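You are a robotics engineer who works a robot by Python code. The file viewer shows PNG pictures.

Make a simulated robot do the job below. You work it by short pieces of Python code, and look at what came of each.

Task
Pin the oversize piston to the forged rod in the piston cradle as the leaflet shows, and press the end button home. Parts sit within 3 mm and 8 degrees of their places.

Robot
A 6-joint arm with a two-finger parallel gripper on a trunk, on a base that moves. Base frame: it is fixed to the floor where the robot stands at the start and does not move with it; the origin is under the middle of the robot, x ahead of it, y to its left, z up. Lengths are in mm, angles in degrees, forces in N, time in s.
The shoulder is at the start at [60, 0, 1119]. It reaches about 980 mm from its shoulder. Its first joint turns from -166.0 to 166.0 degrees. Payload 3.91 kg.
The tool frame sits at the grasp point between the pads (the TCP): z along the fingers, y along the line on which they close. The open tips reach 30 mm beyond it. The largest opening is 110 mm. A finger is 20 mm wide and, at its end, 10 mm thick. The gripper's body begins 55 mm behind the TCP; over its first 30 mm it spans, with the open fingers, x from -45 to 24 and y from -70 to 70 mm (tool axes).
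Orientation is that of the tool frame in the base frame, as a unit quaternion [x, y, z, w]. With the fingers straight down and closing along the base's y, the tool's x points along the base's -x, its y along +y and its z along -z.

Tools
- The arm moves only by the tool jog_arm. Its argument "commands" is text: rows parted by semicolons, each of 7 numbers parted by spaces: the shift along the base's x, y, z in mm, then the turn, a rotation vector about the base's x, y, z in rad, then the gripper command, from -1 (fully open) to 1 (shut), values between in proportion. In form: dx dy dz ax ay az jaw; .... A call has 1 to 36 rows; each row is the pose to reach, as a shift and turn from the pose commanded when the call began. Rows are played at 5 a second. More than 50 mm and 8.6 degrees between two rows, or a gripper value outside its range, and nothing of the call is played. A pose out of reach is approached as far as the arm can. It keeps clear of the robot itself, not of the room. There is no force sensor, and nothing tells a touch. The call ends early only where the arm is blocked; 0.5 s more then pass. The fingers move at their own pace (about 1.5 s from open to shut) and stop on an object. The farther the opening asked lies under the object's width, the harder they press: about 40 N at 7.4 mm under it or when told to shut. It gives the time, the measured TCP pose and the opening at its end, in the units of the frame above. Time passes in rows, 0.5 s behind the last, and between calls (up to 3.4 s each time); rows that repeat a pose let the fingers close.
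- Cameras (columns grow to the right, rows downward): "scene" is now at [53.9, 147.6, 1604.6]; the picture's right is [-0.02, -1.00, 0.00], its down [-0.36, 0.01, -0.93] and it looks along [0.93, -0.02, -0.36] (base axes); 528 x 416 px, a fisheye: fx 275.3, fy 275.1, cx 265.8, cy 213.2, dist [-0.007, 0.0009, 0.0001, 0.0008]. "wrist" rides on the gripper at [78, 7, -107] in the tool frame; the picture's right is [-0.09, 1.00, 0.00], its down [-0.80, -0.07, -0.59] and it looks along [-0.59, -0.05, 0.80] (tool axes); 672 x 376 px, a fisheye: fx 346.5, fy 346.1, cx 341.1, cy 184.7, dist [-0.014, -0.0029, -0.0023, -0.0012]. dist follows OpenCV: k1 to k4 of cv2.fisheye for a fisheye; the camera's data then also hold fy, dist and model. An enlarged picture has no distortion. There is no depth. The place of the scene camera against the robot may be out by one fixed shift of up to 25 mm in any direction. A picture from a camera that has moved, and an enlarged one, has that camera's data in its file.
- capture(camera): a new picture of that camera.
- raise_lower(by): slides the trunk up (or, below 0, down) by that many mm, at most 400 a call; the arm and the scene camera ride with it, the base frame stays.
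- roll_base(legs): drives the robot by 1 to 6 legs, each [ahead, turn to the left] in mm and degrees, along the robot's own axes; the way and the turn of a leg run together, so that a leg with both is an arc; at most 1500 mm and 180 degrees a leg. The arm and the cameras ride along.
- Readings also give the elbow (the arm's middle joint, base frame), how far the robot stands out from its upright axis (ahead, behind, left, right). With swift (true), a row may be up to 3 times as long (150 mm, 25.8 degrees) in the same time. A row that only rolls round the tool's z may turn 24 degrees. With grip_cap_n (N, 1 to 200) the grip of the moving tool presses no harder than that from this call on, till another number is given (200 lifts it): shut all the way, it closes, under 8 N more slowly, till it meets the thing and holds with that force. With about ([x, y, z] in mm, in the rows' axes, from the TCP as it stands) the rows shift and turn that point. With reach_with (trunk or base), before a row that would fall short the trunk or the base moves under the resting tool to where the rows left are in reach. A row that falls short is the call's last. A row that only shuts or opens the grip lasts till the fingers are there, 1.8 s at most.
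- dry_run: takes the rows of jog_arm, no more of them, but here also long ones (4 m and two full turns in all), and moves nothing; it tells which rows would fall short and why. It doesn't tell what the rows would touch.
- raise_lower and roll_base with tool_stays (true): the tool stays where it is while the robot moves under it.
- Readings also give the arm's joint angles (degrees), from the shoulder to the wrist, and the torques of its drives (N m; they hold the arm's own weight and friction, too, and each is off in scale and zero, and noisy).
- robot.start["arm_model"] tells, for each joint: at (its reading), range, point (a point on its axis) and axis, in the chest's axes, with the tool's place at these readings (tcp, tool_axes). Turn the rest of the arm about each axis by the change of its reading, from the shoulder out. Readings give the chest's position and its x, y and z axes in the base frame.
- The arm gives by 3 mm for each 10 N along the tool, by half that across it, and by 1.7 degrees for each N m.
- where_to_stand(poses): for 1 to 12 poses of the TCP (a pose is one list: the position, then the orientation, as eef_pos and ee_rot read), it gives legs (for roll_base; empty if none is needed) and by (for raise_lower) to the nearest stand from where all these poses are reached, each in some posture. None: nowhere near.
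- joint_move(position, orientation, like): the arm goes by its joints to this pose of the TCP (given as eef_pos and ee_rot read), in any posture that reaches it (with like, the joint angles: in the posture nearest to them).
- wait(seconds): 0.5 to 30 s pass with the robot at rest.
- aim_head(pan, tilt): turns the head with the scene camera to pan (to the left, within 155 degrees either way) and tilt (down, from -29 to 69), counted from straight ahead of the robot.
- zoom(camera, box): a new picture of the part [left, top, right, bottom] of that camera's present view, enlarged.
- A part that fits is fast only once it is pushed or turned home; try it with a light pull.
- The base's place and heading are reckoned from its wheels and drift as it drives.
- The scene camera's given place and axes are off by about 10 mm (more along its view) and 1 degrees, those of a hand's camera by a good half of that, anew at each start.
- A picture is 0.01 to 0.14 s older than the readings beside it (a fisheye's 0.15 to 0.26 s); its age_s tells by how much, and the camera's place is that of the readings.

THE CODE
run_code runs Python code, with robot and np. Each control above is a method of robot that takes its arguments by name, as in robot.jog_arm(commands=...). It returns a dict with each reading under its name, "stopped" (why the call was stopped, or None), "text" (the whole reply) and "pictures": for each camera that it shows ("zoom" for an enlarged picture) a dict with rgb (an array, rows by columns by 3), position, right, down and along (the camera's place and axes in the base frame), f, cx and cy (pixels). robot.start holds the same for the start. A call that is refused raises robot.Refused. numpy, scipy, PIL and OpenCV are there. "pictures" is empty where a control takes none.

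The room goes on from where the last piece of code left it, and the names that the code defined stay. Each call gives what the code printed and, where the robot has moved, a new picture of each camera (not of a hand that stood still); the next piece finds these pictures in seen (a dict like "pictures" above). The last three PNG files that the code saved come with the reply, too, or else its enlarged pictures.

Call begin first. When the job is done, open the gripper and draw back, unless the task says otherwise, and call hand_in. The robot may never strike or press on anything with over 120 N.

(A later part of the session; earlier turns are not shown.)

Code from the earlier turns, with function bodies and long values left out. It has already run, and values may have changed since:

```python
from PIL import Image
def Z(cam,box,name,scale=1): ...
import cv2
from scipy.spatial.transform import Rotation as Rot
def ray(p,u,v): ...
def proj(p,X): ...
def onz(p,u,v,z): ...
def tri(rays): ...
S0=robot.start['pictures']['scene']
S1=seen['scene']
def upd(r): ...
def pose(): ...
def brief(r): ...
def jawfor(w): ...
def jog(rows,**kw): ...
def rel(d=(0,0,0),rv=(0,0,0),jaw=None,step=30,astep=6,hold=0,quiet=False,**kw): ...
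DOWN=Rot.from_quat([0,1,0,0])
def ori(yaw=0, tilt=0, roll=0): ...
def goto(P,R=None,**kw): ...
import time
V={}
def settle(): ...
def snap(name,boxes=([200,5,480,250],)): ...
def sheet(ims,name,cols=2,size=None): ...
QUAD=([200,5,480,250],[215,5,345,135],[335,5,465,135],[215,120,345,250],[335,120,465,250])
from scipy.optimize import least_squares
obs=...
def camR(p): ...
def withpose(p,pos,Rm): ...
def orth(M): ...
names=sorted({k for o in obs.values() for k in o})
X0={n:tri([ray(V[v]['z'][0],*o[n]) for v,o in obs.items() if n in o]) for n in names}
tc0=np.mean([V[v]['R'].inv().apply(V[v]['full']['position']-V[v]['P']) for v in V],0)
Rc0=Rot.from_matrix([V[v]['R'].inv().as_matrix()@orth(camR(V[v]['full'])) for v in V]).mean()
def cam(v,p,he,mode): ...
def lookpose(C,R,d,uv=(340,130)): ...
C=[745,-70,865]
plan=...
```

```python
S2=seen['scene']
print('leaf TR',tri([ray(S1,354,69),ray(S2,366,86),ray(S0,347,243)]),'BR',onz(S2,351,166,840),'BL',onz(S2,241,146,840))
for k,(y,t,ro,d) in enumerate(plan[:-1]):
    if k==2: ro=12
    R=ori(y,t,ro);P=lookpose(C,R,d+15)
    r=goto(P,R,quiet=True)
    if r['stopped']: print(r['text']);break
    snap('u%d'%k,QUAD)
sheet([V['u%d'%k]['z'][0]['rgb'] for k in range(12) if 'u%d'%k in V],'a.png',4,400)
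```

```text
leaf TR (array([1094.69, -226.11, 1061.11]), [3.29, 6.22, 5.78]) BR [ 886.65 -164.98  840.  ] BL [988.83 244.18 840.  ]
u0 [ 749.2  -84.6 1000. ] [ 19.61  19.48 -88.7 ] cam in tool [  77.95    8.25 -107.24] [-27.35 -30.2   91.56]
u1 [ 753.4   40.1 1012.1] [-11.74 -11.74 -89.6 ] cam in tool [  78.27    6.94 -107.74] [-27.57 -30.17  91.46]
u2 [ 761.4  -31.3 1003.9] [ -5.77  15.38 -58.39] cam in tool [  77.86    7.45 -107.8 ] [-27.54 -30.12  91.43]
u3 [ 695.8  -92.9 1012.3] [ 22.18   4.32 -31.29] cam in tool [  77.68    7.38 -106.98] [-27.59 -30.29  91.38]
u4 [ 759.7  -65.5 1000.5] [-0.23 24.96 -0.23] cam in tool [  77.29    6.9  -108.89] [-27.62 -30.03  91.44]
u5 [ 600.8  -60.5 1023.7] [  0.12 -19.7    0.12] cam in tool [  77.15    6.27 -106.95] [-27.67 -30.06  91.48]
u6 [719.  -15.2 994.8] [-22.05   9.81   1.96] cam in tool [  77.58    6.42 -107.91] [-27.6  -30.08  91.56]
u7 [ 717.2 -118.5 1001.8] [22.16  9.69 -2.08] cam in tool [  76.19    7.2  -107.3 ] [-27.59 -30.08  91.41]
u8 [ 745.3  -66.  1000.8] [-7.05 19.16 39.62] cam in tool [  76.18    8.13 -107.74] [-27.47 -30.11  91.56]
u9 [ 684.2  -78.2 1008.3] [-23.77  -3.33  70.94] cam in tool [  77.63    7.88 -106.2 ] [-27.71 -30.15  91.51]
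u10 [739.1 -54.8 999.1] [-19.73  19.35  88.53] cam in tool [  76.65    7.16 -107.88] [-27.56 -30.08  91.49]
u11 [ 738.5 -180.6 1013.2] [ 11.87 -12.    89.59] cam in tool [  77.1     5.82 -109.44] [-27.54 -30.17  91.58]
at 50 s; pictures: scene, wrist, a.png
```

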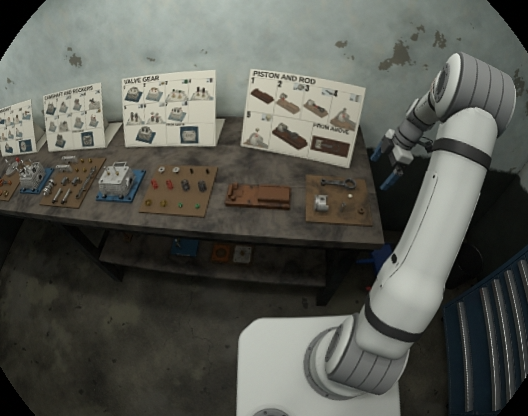

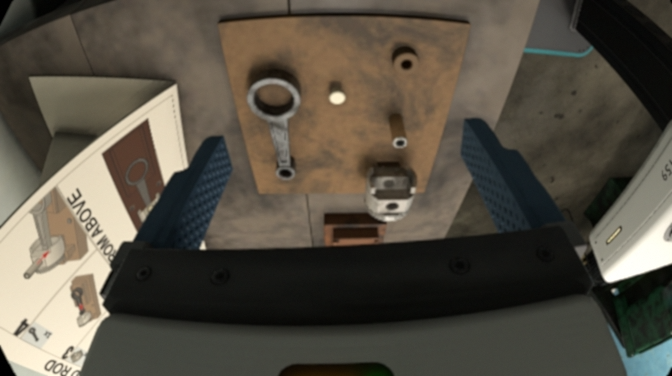

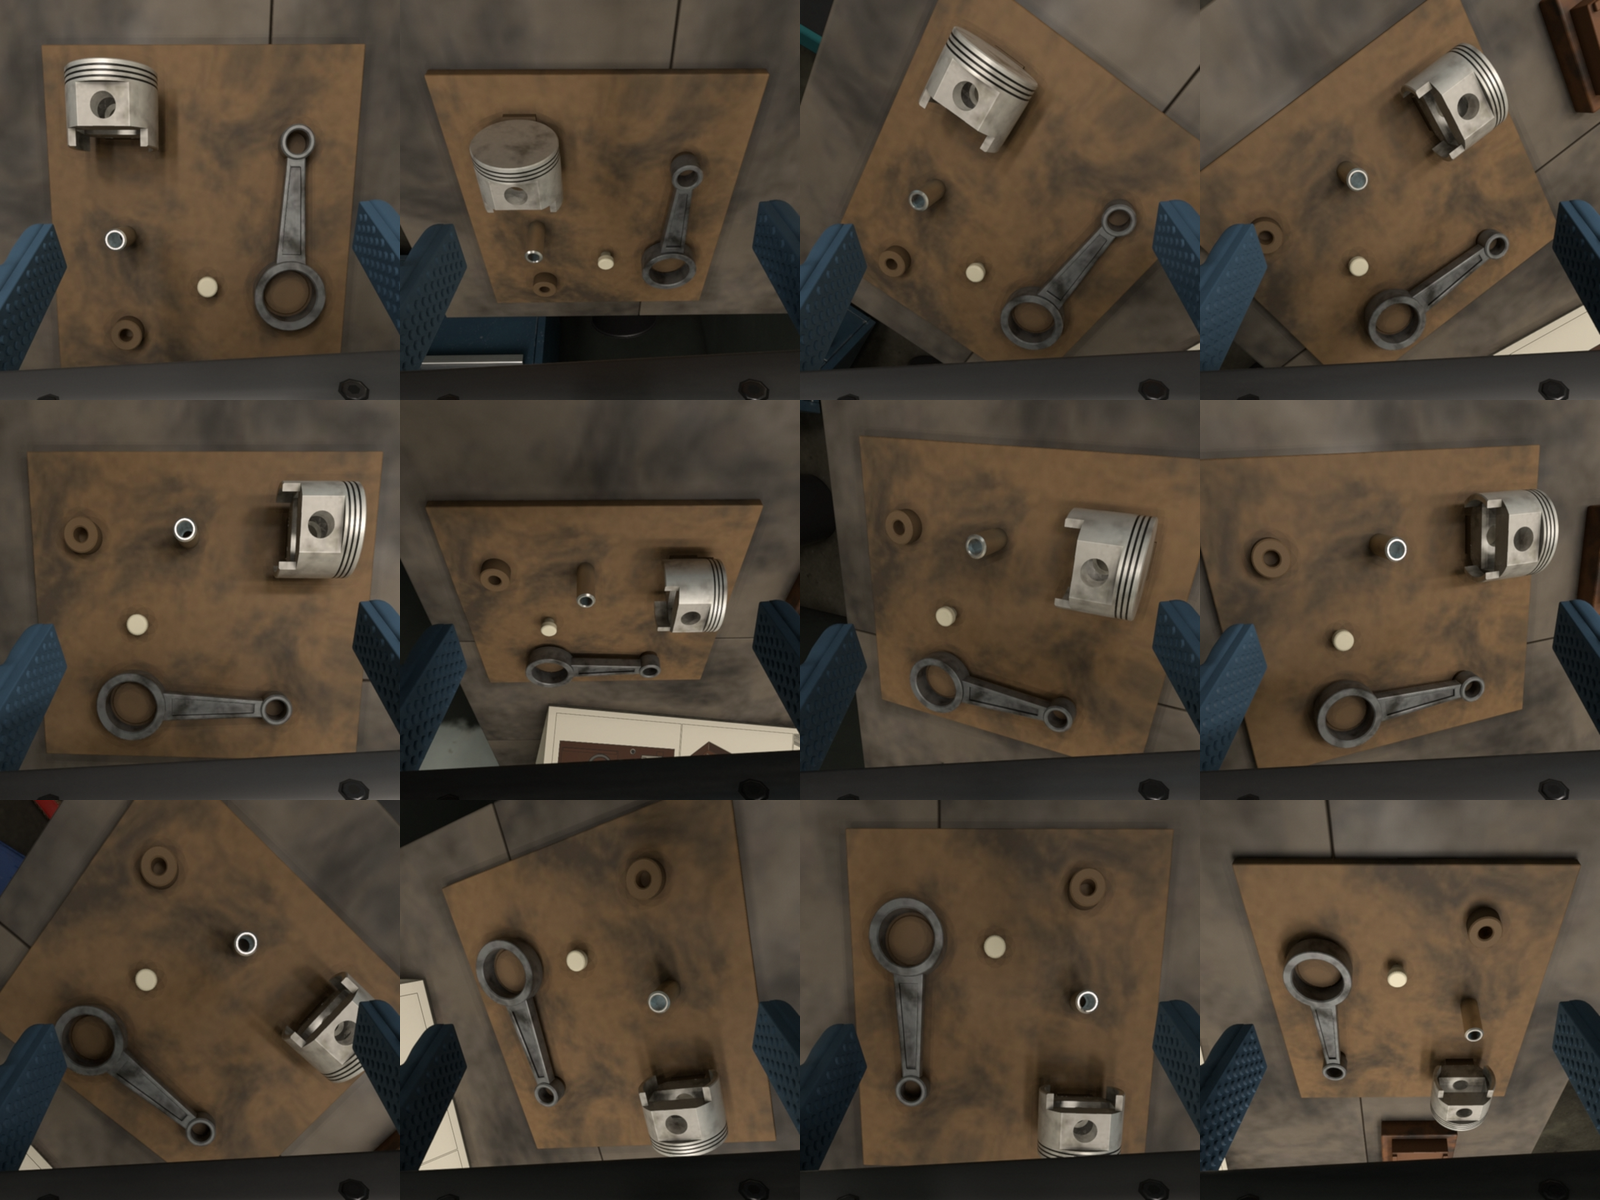

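```python
raw={
'u0':dict(ring=(125,335),pin=(115,239),btn=(206,287),big=(290,296),small=(297,141),bore=(103,104),cB=(41,44),cC=(364,44)),
'u1':dict(ring=(545,288),pin=(534,256),btn=(605,262),big=(668,268),small=(686,177),bore=(516,195),cB=(425,73),cC=(769,72),cA=(497,301),cD=(699,300)),
'u2':dict(ring=(891,264),pin=(919,200),btn=(974,273),big=(1032,319),small=(1118,220),bore=(966,96)),
'u3':dict(pin=(1358,179),btn=(1358,267),big=(1395,322),small=(1496,244),bore=(1469,106)),
'u4':dict(ring=(81,534),pin=(185,528),btn=(136,624),big=(130,707),small=(276,709),bore=(321,524),cA=(27,452),cB=(382,452),cD=(47,752),cC=(356,752)),
'u5':dict(ring=(494,579),pin=(586,600),btn=(549,630),big=(549,671),small=(650,671),bore=(691,618),cA=(426,505),cB=(762,505),cD=(490,681),cC=(699,680)),
'u6':dict(ring=(899,526),pin=(976,546),btn=(945,617),big=(934,682),small=(1057,718),bore=(1095,571),cA=(860,436),cD=(883,700)),
'u7':dict(ring=(1272,559),pin=(1396,549),btn=(1344,641),big=(1348,717),small=(1472,688),bore=(1522,539),cB=(1539,445),cC=(1522,709)),
'u8':dict(ring=(158,865),pin=(246,943),btn=(146,980),small=(200,1132)),
'u9':dict(ring=(643,880),pin=(658,1002),btn=(576,961),big=(504,973),small=(545,1095),bore=(675,1124),cD=(444,887),cC=(536,1147),cB=(775,1140)),
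'u10':dict(ring=(1087,887),pin=(1087,1001),btn=(994,946),big=(906,936),small=(909,1091),bore=(1085,1130),cD=(846,828),cA=(1173,829),cC=(863,1164)),
'u11':dict(ring=(1486,932),pin=(1474,1034),btn=(1397,979),big=(1317,974),small=(1334,1072),bore=(1464,1112),cD=(1233,863),cA=(1579,865),cC=(1303,1097)),
}
for k,o in raw.items():
    obs[k]={n:(((u%400)+0.5)*1.68-0.5,((v%400)+0.5)*1.68-0.5) for n,(u,v) in o.items()}
tc0=np.mean([V[v]['R'].inv().apply(V[v]['full']['position']-V[v]['P']) for v in V],0)
Rc0=Rot.from_matrix([V[v]['R'].inv().as_matrix()@orth(camR(V[v]['full'])) for v in V]).mean()
print(tc0)
SOL={}
for mode in ['cam','eef']:
    def res(x):
        out=[]
        for v,o in obs.items():
            c=cam(V[v],V[v]['z'][0],x[:6],mode)
            for n,uv in o.items():
                i=names.index(n);out+=list(proj(c,x[6+3*i:9+3*i])-uv)
        return np.array(out+list(x[:3]/5)+list(x[3:6]/0.6))
    s=least_squares(res,np.r_[np.zeros(6),np.concatenate([X0[n][0] for n in names])])
    print(mode,s.x[:6],np.sqrt(np.mean(s.fun**2)));SOL[mode]=s.x
    for i,n in enumerate(names): print('  ',n,s.x[6+3*i:9+3*i])
```

```text
[  77.21    7.19 -107.52]
cam [-1.77 -0.01  2.84  0.1   0.21 -0.44] 2.133996905670557
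   big [ 797.01 -119.54  872.71]
   bore [702.35  -6.75 906.7 ]
   btn [ 746.23 -110.92  869.24]
   cA [ 638.92 -169.02  856.62]
   cB [657.26  41.75 856.23]
   cC [847.54  25.48 856.93]
   cD [ 830.03 -185.62  856.84]
   pin [696.48 -75.57 889.5 ]
   ring [ 690.84 -139.38  868.71]
   small [804.44 -28.32 874.38]
eef [-1.42  0.48  1.61  0.2   0.04 -0.27] 2.319453198736436
   big [ 796.64 -120.61  872.65]
   bore [702.06  -6.9  906.97]
   btn [ 745.75 -111.82  869.14]
   cA [ 637.98 -169.7   856.42]
   cB [657.02  41.73 856.56]
   cC [847.91  24.78 856.83]
   cD [ 829.46 -187.    857.21]
   pin [695.93 -76.04 889.48]
   ring [ 690.   -140.28  868.47]
   small [804.42 -29.09 874.46]
at 50 s; pictures: none, as the robot has not moved
```

```python
from scipy.ndimage import map_coordinates,gaussian_filter
from scipy.sparse import lil_matrix
def circ(c,r,n=36,Rm=None,a0=0,a1=360):
    a=np.radians(np.linspace(a0,a1,n,endpoint=False)+ (a1-a0)/n/2)
    pts=np.stack([r*np.cos(a),r*np.sin(a),0*a],1);tg=np.stack([-np.sin(a),np.cos(a),0*a],1)
    if Rm is not None: pts=Rm.apply(pts);tg=Rm.apply(tg)
    return pts+np.array(c),tg
def line(a,b,n=12,m=0.08):
    a=np.array(a,float);b=np.array(b,float);t=np.linspace(m,1-m,n)[:,None]
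    return a+(b-a)*t,np.tile((b-a)/np.linalg.norm(b-a),(n,1))
def smooth(p):
    if 'sm' not in p: p['sm']=gaussian_filter(np.sqrt(p['rgb'].astype(np.float32)+4)*16,(1.0,1.0,0))
    return p['sm']
def pn(pos,Rm,X):
    Y=(X-pos)@Rm; return Y[:,:2]/Y[:,2:3]
def findedges(v,pos,Rm,pts,tg,rng,thr=1.5):
    # rng: search range in normalized image units; returns idx, target (normalized), normal, strength
    a=pn(pos,Rm,pts);b=pn(pos,Rm,pts+0.05*tg);t=b-a;t/=np.linalg.norm(t,axis=1)[:,None]+1e-12
    nr=np.stack([t[:,1],-t[:,0]],1)
    out=[];tiles=sorted(v['z'],key=lambda p:-p['f'])
    done=np.zeros(len(a),bool)
    for p in tiles:
        f=p['f'];uv=a*f+[p['cx'],p['cy']];m=rng*f+3;H,W=p['rgb'].shape[:2]
        ok=(~done)&(uv[:,0]>m)&(uv[:,0]<W-1-m)&(uv[:,1]>m)&(uv[:,1]<H-1-m)
        if not ok.any(): continue
        done|=ok;sm=smooth(p);s=np.arange(-np.ceil(rng*f)-1,np.ceil(rng*f)+1.01,0.5)
        idx=np.where(ok)[0];prof=0
        for o in (-1.5,0,1.5):
            q=uv[idx,None,:]+s[None,:,None]*nr[idx,None,:]+o*t[idx,None,:]
            prof=prof+np.stack([map_coordinates(sm[...,c],[q[...,1],q[...,0]],order=1) for c in range(3)],-1)/3
        g=np.linalg.norm(prof[:,2:]-prof[:,:-2],axis=-1)/np.sqrt(3);ss=s[1:-1]
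        for j,i in enumerate(idx):
            k=int(np.argmax(g[j]))
            if k==0 or k==len(ss)-1 or g[j,k]<thr: continue
            den=g[j,k-1]-2*g[j,k]+g[j,k+1];d=0.5*(g[j,k-1]-g[j,k+1])/den if den<0 else 0
            out.append((i,a[i]+nr[i]*(ss[k]+0.5*d)/f,nr[i],g[j,k]))
    if not out: return None
    return np.array([o[0] for o in out]),np.array([o[1] for o in out]),np.array([o[2] for o in out]),np.array([o[3] for o in out])
def basepose(v,he,mode='cam'):
    c=cam(v,v['full'],he,mode);return c['position'],camR(c)
def addpose(pr,d):
    pos,Rm=pr
    # perturbation: shift in base, rotation (deg) about a point 200 mm ahead is decorrelated by the priors instead
    return pos+d[:3],Rot.from_rotvec(d[3:6],degrees=True).as_matrix()@Rm
def draw(v,pos,Rm,curves,tile=0,scale=1,col=(0,255,0)):
    p=v['z'][tile];im=np.array(Image.fromarray(p['rgb']).resize((int(p['rgb'].shape[1]*scale),int(p['rgb'].shape[0]*scale)),Image.LANCZOS))
    for pts,tg in curves.values():
        uv=((pn(pos,Rm,pts)*p['f']+[p['cx'],p['cy']])+0.5)*scale-0.5
        for u,w in uv:
            if abs(u)<5000 and abs(w)<5000: cv2.circle(im,(int(round(u*16)),int(round(w*16))),16,col,-1,cv2.LINE_AA,4)
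    return im
xs=SOL['cam'];G={n:xs[6+3*i:9+3*i].copy() for i,n in enumerate(names)}
# per-view resection from the clicks
D={}
for k,o in obs.items():
    pr=basepose(V[k],xs[:6]);p=V[k]['z'][0]
    X=np.array([G[n] for n in o]);U=(np.array(list(o.values()))-[p['cx'],p['cy']])/p['f']
    s=least_squares(lambda d:np.r_[((pn(*addpose(pr,d),X)-U)*p['f']).ravel(),d[:3]/0.7,d[3:]/0.15],np.zeros(6))
    D[k]=s.x
def traymodel(x):
    c={}
    A,B,Cc,Dd=x[0:3],x[3:6],x[6:9],x[9:12]
    c['e1']=line(A,B,30);c['e2']=line(B,Cc,30);c['e3']=line(Cc,Dd,30);c['e4']=line(Dd,A,30)
    c['bore']=circ(x[12:15],x[15]);c['ring']=circ(x[16:19],x[19]);c['pinO']=circ(x[20:23],x[23]);c['btn']=circ(x[24:27],x[27])
    c['bigI']=circ(x[28:31],x[31],48);c['smallI']=circ(x[32:35],x[35])
    return c
xm=np.r_[G['cA'],G['cB'],G['cC'],G['cD'],G['bore'],7.0,G['ring'],4.3,G['pin'],6.2,G['btn'],6.2,G['big'],16,G['small'],7]
ims=[draw(V[k],*addpose(basepose(V[k],xs[:6]),D[k]),traymodel(xm),t) for k,t in [('u4',2),('u4',3),('u4',4),('u4',1)]]
sheet(ims,'a.png')
```

```text
at 50 s; pictures: a.png
```

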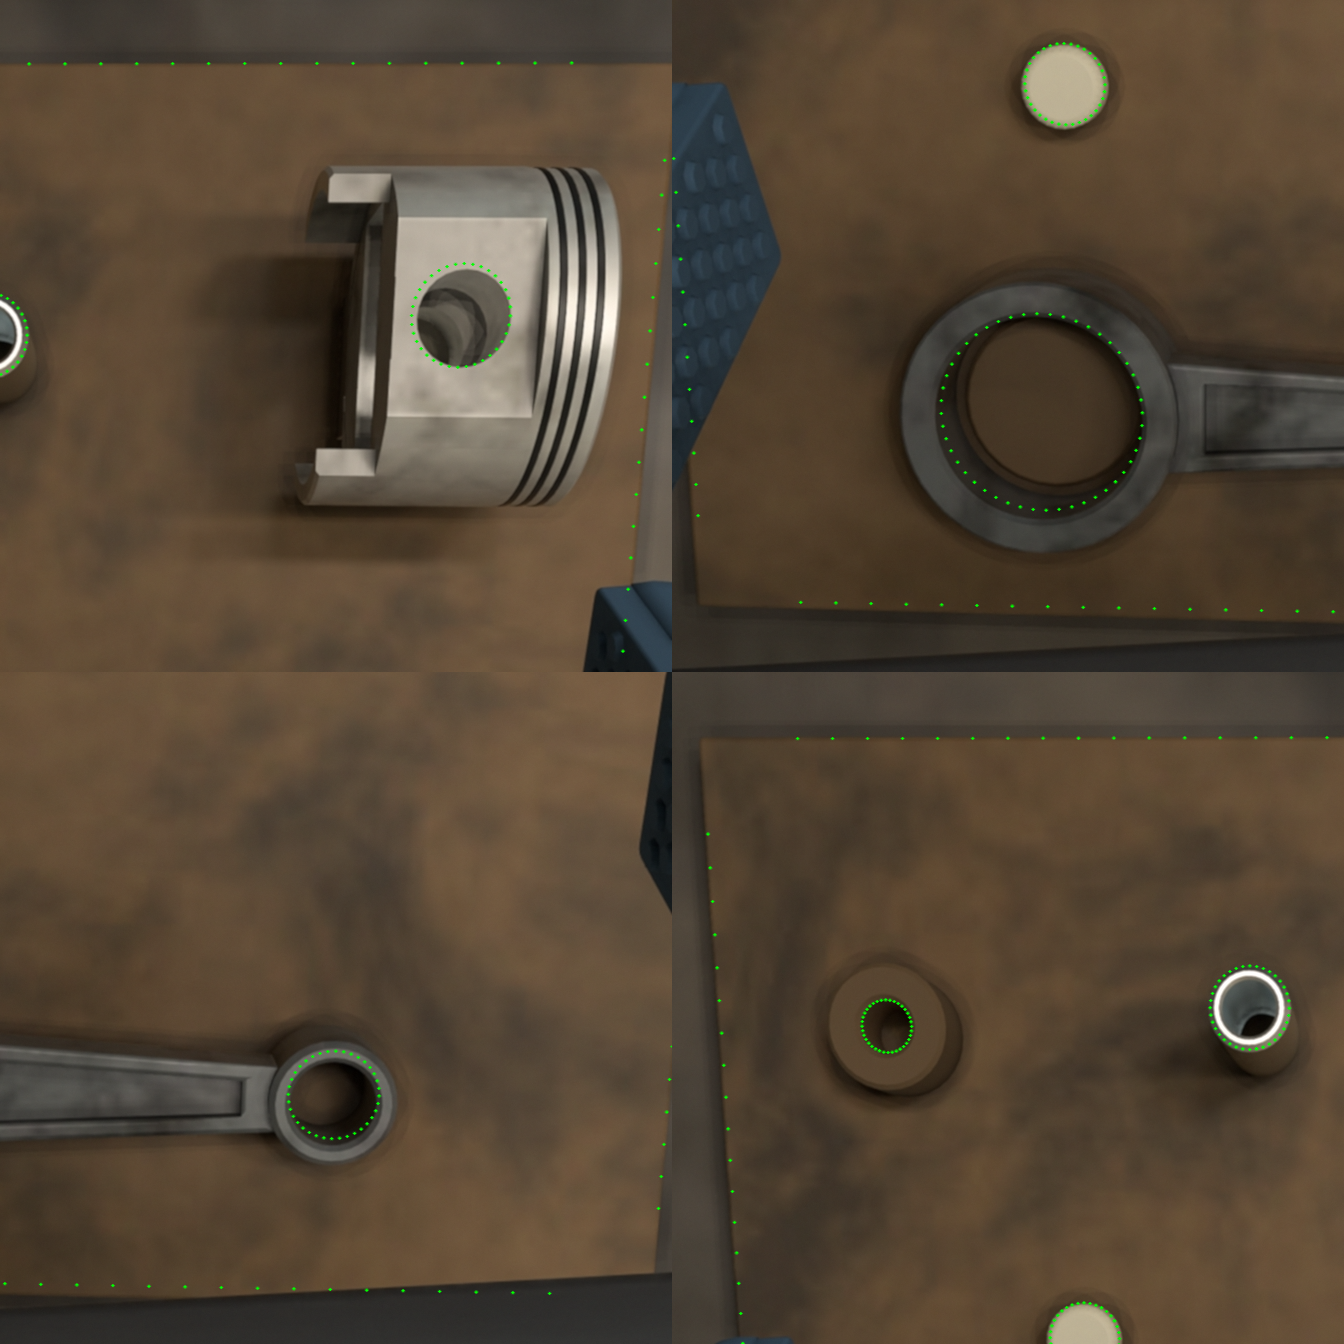

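```python
HE=xs[:6].copy()
def fitviews(model,x0,keys,rngs=(0.005,0.003,0.002),freehe=False,freeview=True,xprior=None,sp=0.6,sr=0.12,skip=None,thr=1.5,mode='cam',verbose=True):
    global HE
    x=np.array(x0,float);nx=len(x);he=HE.copy()
    Dv=np.array([D.get(k,np.zeros(6)) for k in keys])
    for rng in rngs:
        cv=model(x);E=[]
        for j,k in enumerate(keys):
            pos,Rm=addpose(basepose(V[k],he,mode),Dv[j]);e={}
            for n,(pts,tg) in cv.items():
                if skip and skip(k,n,pos): continue
                f=findedges(V[k],pos,Rm,pts,tg,rng,thr)
                if f is not None: e[n]=f
            E.append(e)
        def unpack(z):
            return z[:nx],(z[nx:nx+6] if freehe else he),(z[nx+6:].reshape(-1,6) if freeview else Dv)
        def res(z):
            x_,he_,D_=unpack(z);cv=model(x_);out=[]
            for j,k in enumerate(keys):
                pos,Rm=addpose(basepose(V[k],he_,mode),D_[j])
                for n,(i,a,nr,g) in E[j].items():
                    r=np.sum((pn(pos,Rm,cv[n][0][i])-a)*nr,1)*1600/1.5
                    out.append(np.sign(r)*np.sqrt(np.log1p(r*r)+1e-12))
            out.append((D_/[sp,sp,sp,sr,sr,sr]).ravel());out.append(he_/[5,5,5,.6,.6,.6])
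            if xprior is not None: out.append(xprior(x_))
            return np.concatenate(out)
        z0=np.r_[x,he,Dv.ravel()] if freeview else np.r_[x,he]
        s=least_squares(res,z0,max_nfev=12,diff_step=None,x_scale=1.0)
        x,he,Dv=[np.array(a) for a in unpack(s.x)]
        if verbose: print('rng',rng,'n',len(s.fun),'med',np.median(np.abs(s.fun)).round(3))
    for j,k in enumerate(keys): D[k]=Dv[j]
    if freehe: HE=he
    return x
def vp(k): return addpose(basepose(V[k],HE),D.get(k,np.zeros(6)))
t0=time.time()
keys=list(obs)
xm[15]=6.6
xm=fitviews(traymodel,xm,keys,freehe=True)
print(time.time()-t0,HE);print(xm[:12].reshape(4,3));print(xm[12:].reshape(-1,4))
for k in keys:
    v=V[k];pos,Rm=vp(k);pe,Re=basepose(v,HE,'eef')
    print(k,'vs cam',D[k],' vs eef',pos-pe,Rot.from_matrix(Rm@Re.T).as_rotvec(degrees=True))
```

```text
rng 0.005 n 5762 med 0.248
rng 0.003 n 5881 med 0.216
rng 0.002 n 5791 med 0.202
90.19881391525269 [-1.4   0.08  1.7   0.15  0.14 -0.46]
[[ 638.36 -170.23  856.26]
 [ 656.64   42.15  856.56]
 [ 848.96   25.56  856.8 ]
 [ 830.76 -186.4   856.72]]
[[ 702.16   -6.52  906.98    6.57]
 [ 690.67 -139.97  868.26    4.4 ]
 [ 696.27  -75.16  889.18    5.85]
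 [ 746.32 -111.26  869.04    6.44]
 [ 797.04 -119.24  875.03   16.4 ]
 [ 804.8   -28.29  874.8     6.63]]
t0 vs cam [ 0.11 -0.63  0.45  0.03 -0.   -0.02]  vs eef [ 0.53  0.49 -0.33] [-0.11  0.12 -0.03]
t1 vs cam [-0.33 -0.16  0.07  0.02  0.04 -0.01]  vs eef [ 1.19  0.13 -0.48] [ 0.23 -0.07 -0.03]
t2 vs cam [-0.07 -0.57  0.18 -0.04  0.02 -0.01]  vs eef [ 0.92 -0.45  0.4 ] [0.15 0.03 0.03]
t3 vs cam [ 0.47  0.47 -0.87 -0.01  0.04  0.01]  vs eef [ 1.21  0.08 -0.58] [ 0.03  0.03 -0.09]
t4 vs cam [ 0.25 -0.12  1.02  0.07  0.05 -0.07]  vs eef [-0.33  0.82  0.08] [-0.02 -0.02  0.08]
t5 vs cam [-0.74  0.09 -0.15  0.02  0.01 -0.12]  vs eef [ 0.62  0.62 -0.17] [ 0.17  0.14 -0.12]
u0 vs cam [ 0.49  0.44  0.28 -0.01 -0.09  0.04]  vs eef [1.54 1.23 0.33] [ 0.12  0.08 -0.  ]
u1 vs cam [ 0.37 -0.98  0.14  0.01 -0.02 -0.01]  vs eef [0.12 0.1  0.08] [ 0.  0. -0.]
u2 vs cam [-0.55  0.31 -0.13 -0.05 -0.1  -0.02]  vs eef [-0.58  0.98  0.2 ] [-0.01 -0.07  0.02]
u3 vs cam [-0.09 -0.53  0.37 -0.02  0.05  0.03]  vs eef [-0.37  0.04  0.01] [-0.16  0.    0.06]
u4 vs cam [ 0.22 -0.21 -1.53 -0.07 -0.03  0.05]  vs eef [ 0.73 -0.49 -0.26] [0.04 0.01 0.08]
u5 vs cam [-0.21  0.32  0.35  0.04 -0.05 -0.04]  vs eef [ 0.04 -0.6  -0.17] [ 0.13 -0.05  0.03]
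u6 vs cam [-0.14  0.45  0.59  0.02 -0.03  0.05]  vs eef [-0.39 -0.12  1.29] [ 0.08 -0.02 -0.03]
u7 vs cam [-0.27  0.45 -0.23 -0.05  0.06  0.03]  vs eef [ 0.71  0.54 -0.6 ] [-0.    0.06  0.11]
u8 vs cam [-0.22  0.42  0.35 -0.01 -0.01  0.08]  vs eef [-0.03  1.81  0.21] [-0.11  0.04  0.02]
u9 vs cam [-0.13  0.49  0.44  0.   -0.03  0.06]  vs eef [-0.55 -0.08 -0.95] [0.11 0.03 0.06]
u10 vs cam [ 1.2  -0.03 -0.13  0.07  0.01 -0.  ]  vs eef [ 1.23  0.63 -0.04] [ 0.01  0.05 -0.02]
u11 vs cam [-0.34 -0.2  -1.21 -0.02 -0.04  0.07]  vs eef [ 1.03 -0.59  0.67] [-0.04 -0.01 -0.02]
at 50 s; pictures: none, as the robot has not moved
```

```python
C=[730,190,870]
goto([720,-20,1020],ori(90,10),quiet=True)
plan=[(90,10,0,[730,170,870],265),(90,25,0,[730,220,870],240),(90,0,0,[730,230,870],265),(45,10,0,[730,200,870],250),(0,25,0,[730,180,870],260),(0,-10,0,[730,180,870],290),(0,5,0,[730,230,870],250),(-45,10,0,[730,200,870],250),(-90,10,0,[730,180,870],260)]
for k,(y,t,ro,C,d) in enumerate(plan):
    R=ori(y,t,ro);P=lookpose(C,R,d)
    r=goto(P,R,quiet=True)
    if r['stopped']: print(r['text']);break
    snap('c%d'%k,QUAD)
sheet([V['c%d'%k]['z'][0]['rgb'] for k in range(4)],'a.png',2)
sheet([V['c%d'%k]['z'][0]['rgb'] for k in range(4,8)],'b.png',2)
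sheet([V['c8']['z'][0]['rgb']],'c.png',1)
```

```text
c0 [ 725.8  149.3 1004.6] [-7.77  7.89 89.51] cam in tool [  77.27    5.87 -105.5 ] [-27.61 -30.08  91.47]
c1 [726.8 233.6 979.2] [-19.6   19.86  88.67] cam in tool [  77.21    5.86 -105.47] [-27.77 -30.13  91.56]
c2 [726.  185.3 997. ] [ 0.13 -0.13 90.32] cam in tool [  76.67    5.33 -107.12] [-27.46 -30.33  91.57]
c3 [715.8 191.5 989.2] [-4.12  9.66 44.87] cam in tool [  78.01    6.78 -106.14] [-27.6  -30.09  91.56]
c4 [743.6 184.2 999.8] [-0.23 24.82 -0.12] cam in tool [  76.9     7.41 -106.93] [-27.72 -30.17  91.64]
c5 [ 649.3  186.1 1008.7] [ 0.46 -9.98 -0.34] cam in tool [  78.59    5.97 -106.89] [-27.67 -30.19  91.4 ]
c6 [702.5 232.1 986.9] [-0.23  4.93  0.23] cam in tool [  78.15    7.75 -108.21] [-27.5  -30.17  91.52]
c7 [721.  217.1 989. ] [  3.77   9.42 -44.88] cam in tool [  76.92    6.63 -106.49] [-27.58 -30.03  91.57]
c8 [734.5 198.5 997.1] [  8.15   7.9  -89.82] cam in tool [  77.22    6.03 -107.59] [-27.46 -30.1   91.39]
at 71 s; pictures: scene, wrist, a.png, b.png, c.png
```

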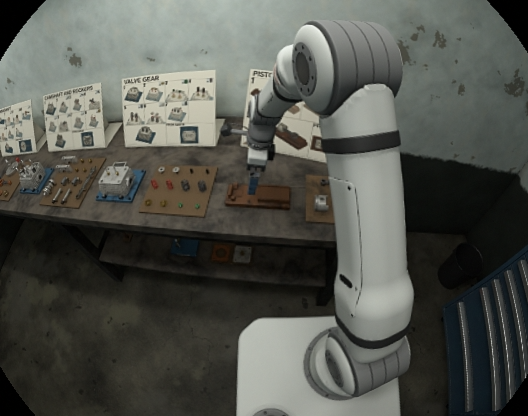

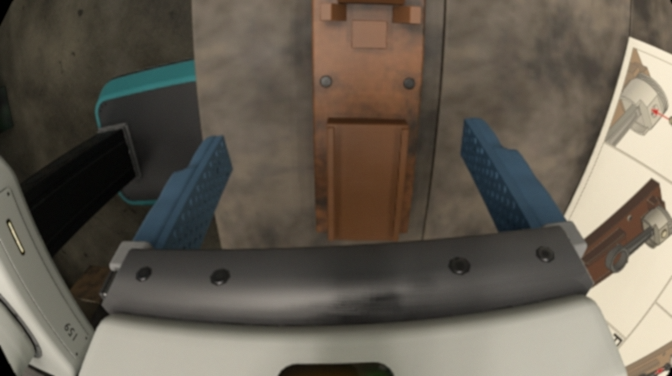

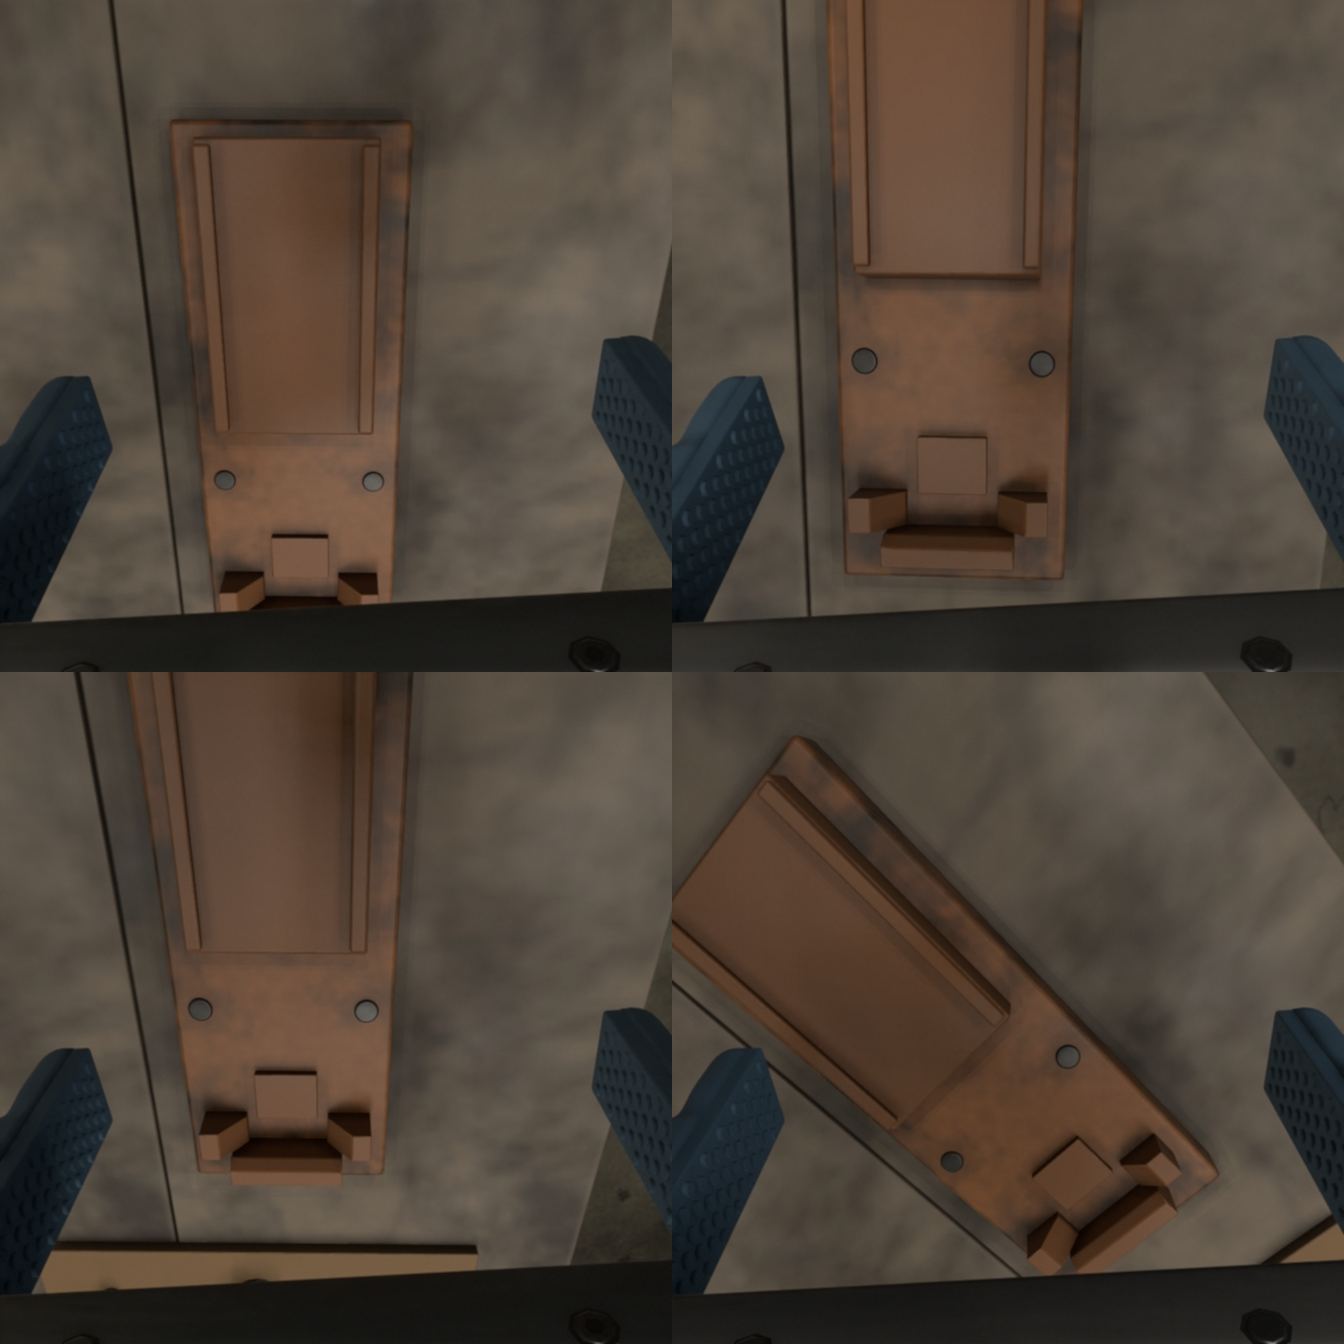

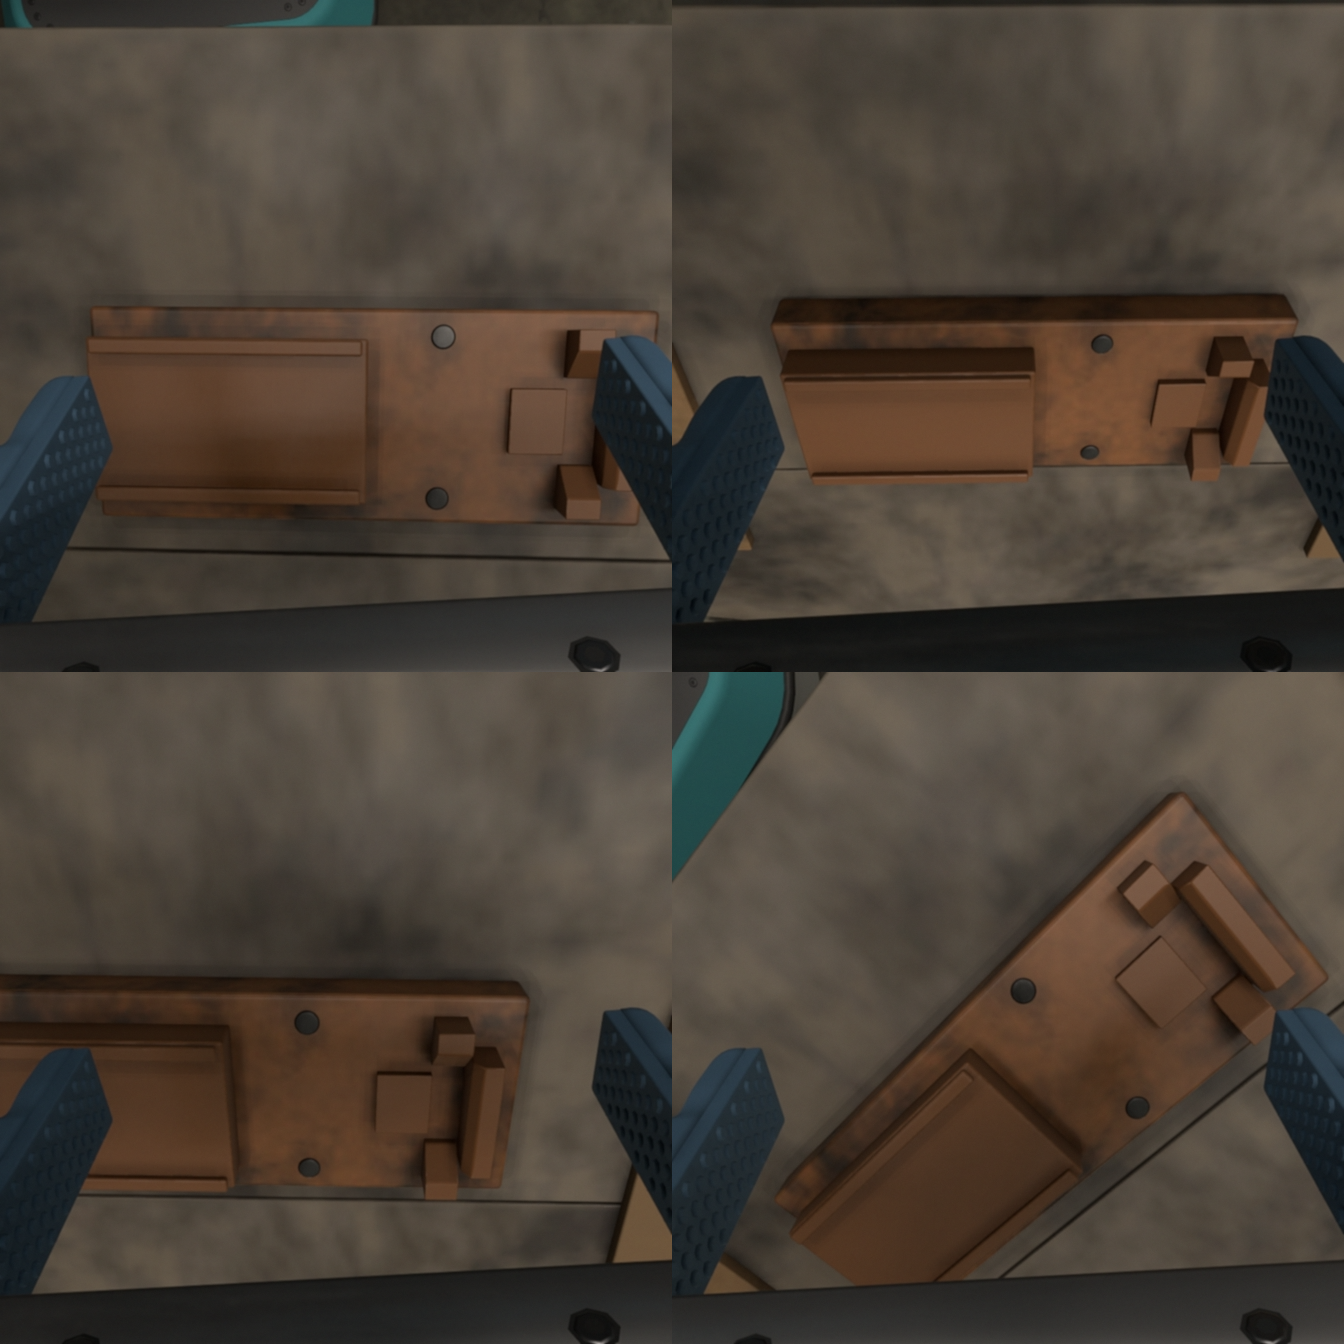

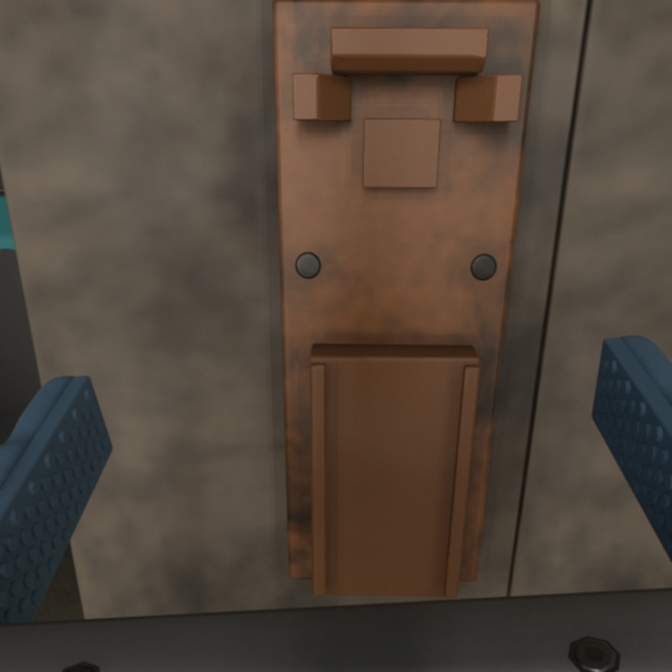

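```python
craw={
'c0':dict(sF=(225,480),sN=(373,481),pFs=(272,538),pNs=(328,538),pFc=(273,577),pNc=(327,577),rFe=(193,145),rNe=(380,146),rFs=(217,430),rNs=(372,432)),
'c1':dict(sF=(864,361),sN=(1042,364),pFs=(918,437),pNs=(987,438),pFc=(918,492),pNc=(986,493),rFs=(853,265),rNs=(1039,267),stF=(881,567),stN=(1014,569),kFs=(849,499),kFc=(849,533),kNs=(1047,502),kNc=(1046,536)),
'c2':dict(sF=(200,1010),sN=(366,1011),pFs=(256,1074),pNs=(317,1074),pFc=(257,1117),pNc=(316,1118),rFs=(188,949),rNs=(366,951),stF=(232,1185),stN=(341,1186),kFs=(199,1135),kFc=(202,1159),kNs=(370,1136),kNc=(369,1160)),
'c4':dict(sF=(437,498),sN=(443,337),pFs=(509,453),pNs=(511,389),pFc=(563,454),pNc=(566,390),rFs=(359,504),rNs=(362,342),kFs=(567,518),kFc=(600,518),kNs=(580,330),kNc=(615,331),rNe=(89,339)),
'c5':dict(sF=(1090,452),sN=(1102,344),rFs=(1027,483),rNs=(1031,376),rFe=(813,483),rNe=(783,378),kFs=(1194,480),kFc=(1218,480),stF=(1250,465),stN=(1270,373)),
'c6':dict(sF=(309,1167),sN=(307,1022),pFs=(377,1132),pNs=(377,1074),pFc=(428,1132),pNc=(431,1075),kFs=(426,1199),kFc=(457,1199),stF=(490,1179),stN=(504,1064)),
'c8':dict(sF=(484,267),sN=(308,265),pFs=(436,187),pNs=(364,186),pFc=(440,119),pNc=(363,119),rFs=(478,366),rNs=(312,364),rFe=(457,596),rNe=(314,595),stF=(487,29),stN=(331,28),kFs=(517,120),kFc=(521,75),kNs=(295,118),kNc=(293,74)),
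}
CG={}
for n in sorted({k for o in craw.values() for k in o}):
    X,e=tri([ray(cam(V[k],V[k]['z'][0],HE,'cam'),o[n][0]%672,o[n][1]%672) for k,o in craw.items() if n in o]);CG[n]=X;print(n,X,e)
d=(CG['stF']+CG['stN'])/2-(CG['rFe']+CG['rNe'])/2;print(np.degrees(np.arctan2(-d[0],d[1])))
```

```text
kFc [787.86 267.45 885.63] [1.21, 1.51, 0.48, 0.65, 0.31, 0.41]
kFs [786.89 256.18 885.66] [1.52, 1.42, 0.26, 1.02, 0.27, 0.52]
kNc [723.68 271.76 887.84] [1.36, 1.04, 0.36, 0.47]
kNs [722.74 260.7  887.42] [1.42, 1.06, 0.39, 0.64]
pFc [766.43 258.06 872.68] [0.53, 1.53, 1.45, 0.73, 0.53, 0.14]
pFs [764.57 238.89 872.9 ] [0.58, 1.34, 0.87, 0.45, 0.61, 0.31]
pNc [743.2  259.62 873.05] [0.84, 1.44, 1.73, 0.4, 0.56, 0.38]
pNs [741.51 240.6  872.49] [0.42, 1.29, 1.15, 0.17, 0.34, 0.49]
rFe [768.59  90.81 887.66] [0.6, 0.73, 0.24]
rFs [775.97 183.45 889.35] [0.76, 0.82, 1.08, 0.51, 0.56, 0.43]
rNe [712.6   95.49 886.9 ] [0.81, 0.53, 0.94, 0.81]
rNs [720.64 188.45 887.59] [0.18, 1.24, 1.49, 0.42, 0.95, 0.51]
sF [780.65 212.4  869.44] [0.31, 1.07, 1.83, 0.4, 0.75, 0.17, 0.35]
sN [721.41 217.43 869.22] [0.43, 1.14, 1.67, 0.33, 0.66, 0.14, 0.18]
stF [777.93 279.05 887.78] [1.19, 1.61, 1.09, 0.4, 0.39]
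stN [734.78 283.38 882.9 ] [0.88, 4.06, 3.53, 0.73, 0.61]
-4.7896379634275705
at 71 s; pictures: none, as the robot has not moved
```

```python
sheet([V['c8']['z'][1]['rgb'],V['c8']['z'][2]['rgb'],V['c6']['z'][4]['rgb'],V['c2']['z'][3]['rgb']],'a.png',2)
sheet([V['t2']['z'][4]['rgb'],V['u1']['z'][1]['rgb'],V['u5']['z'][4]['rgb'],V['u5']['z'][3]['rgb']],'b.png',2)
```

```text
at 71 s; pictures: a.png, b.png
```

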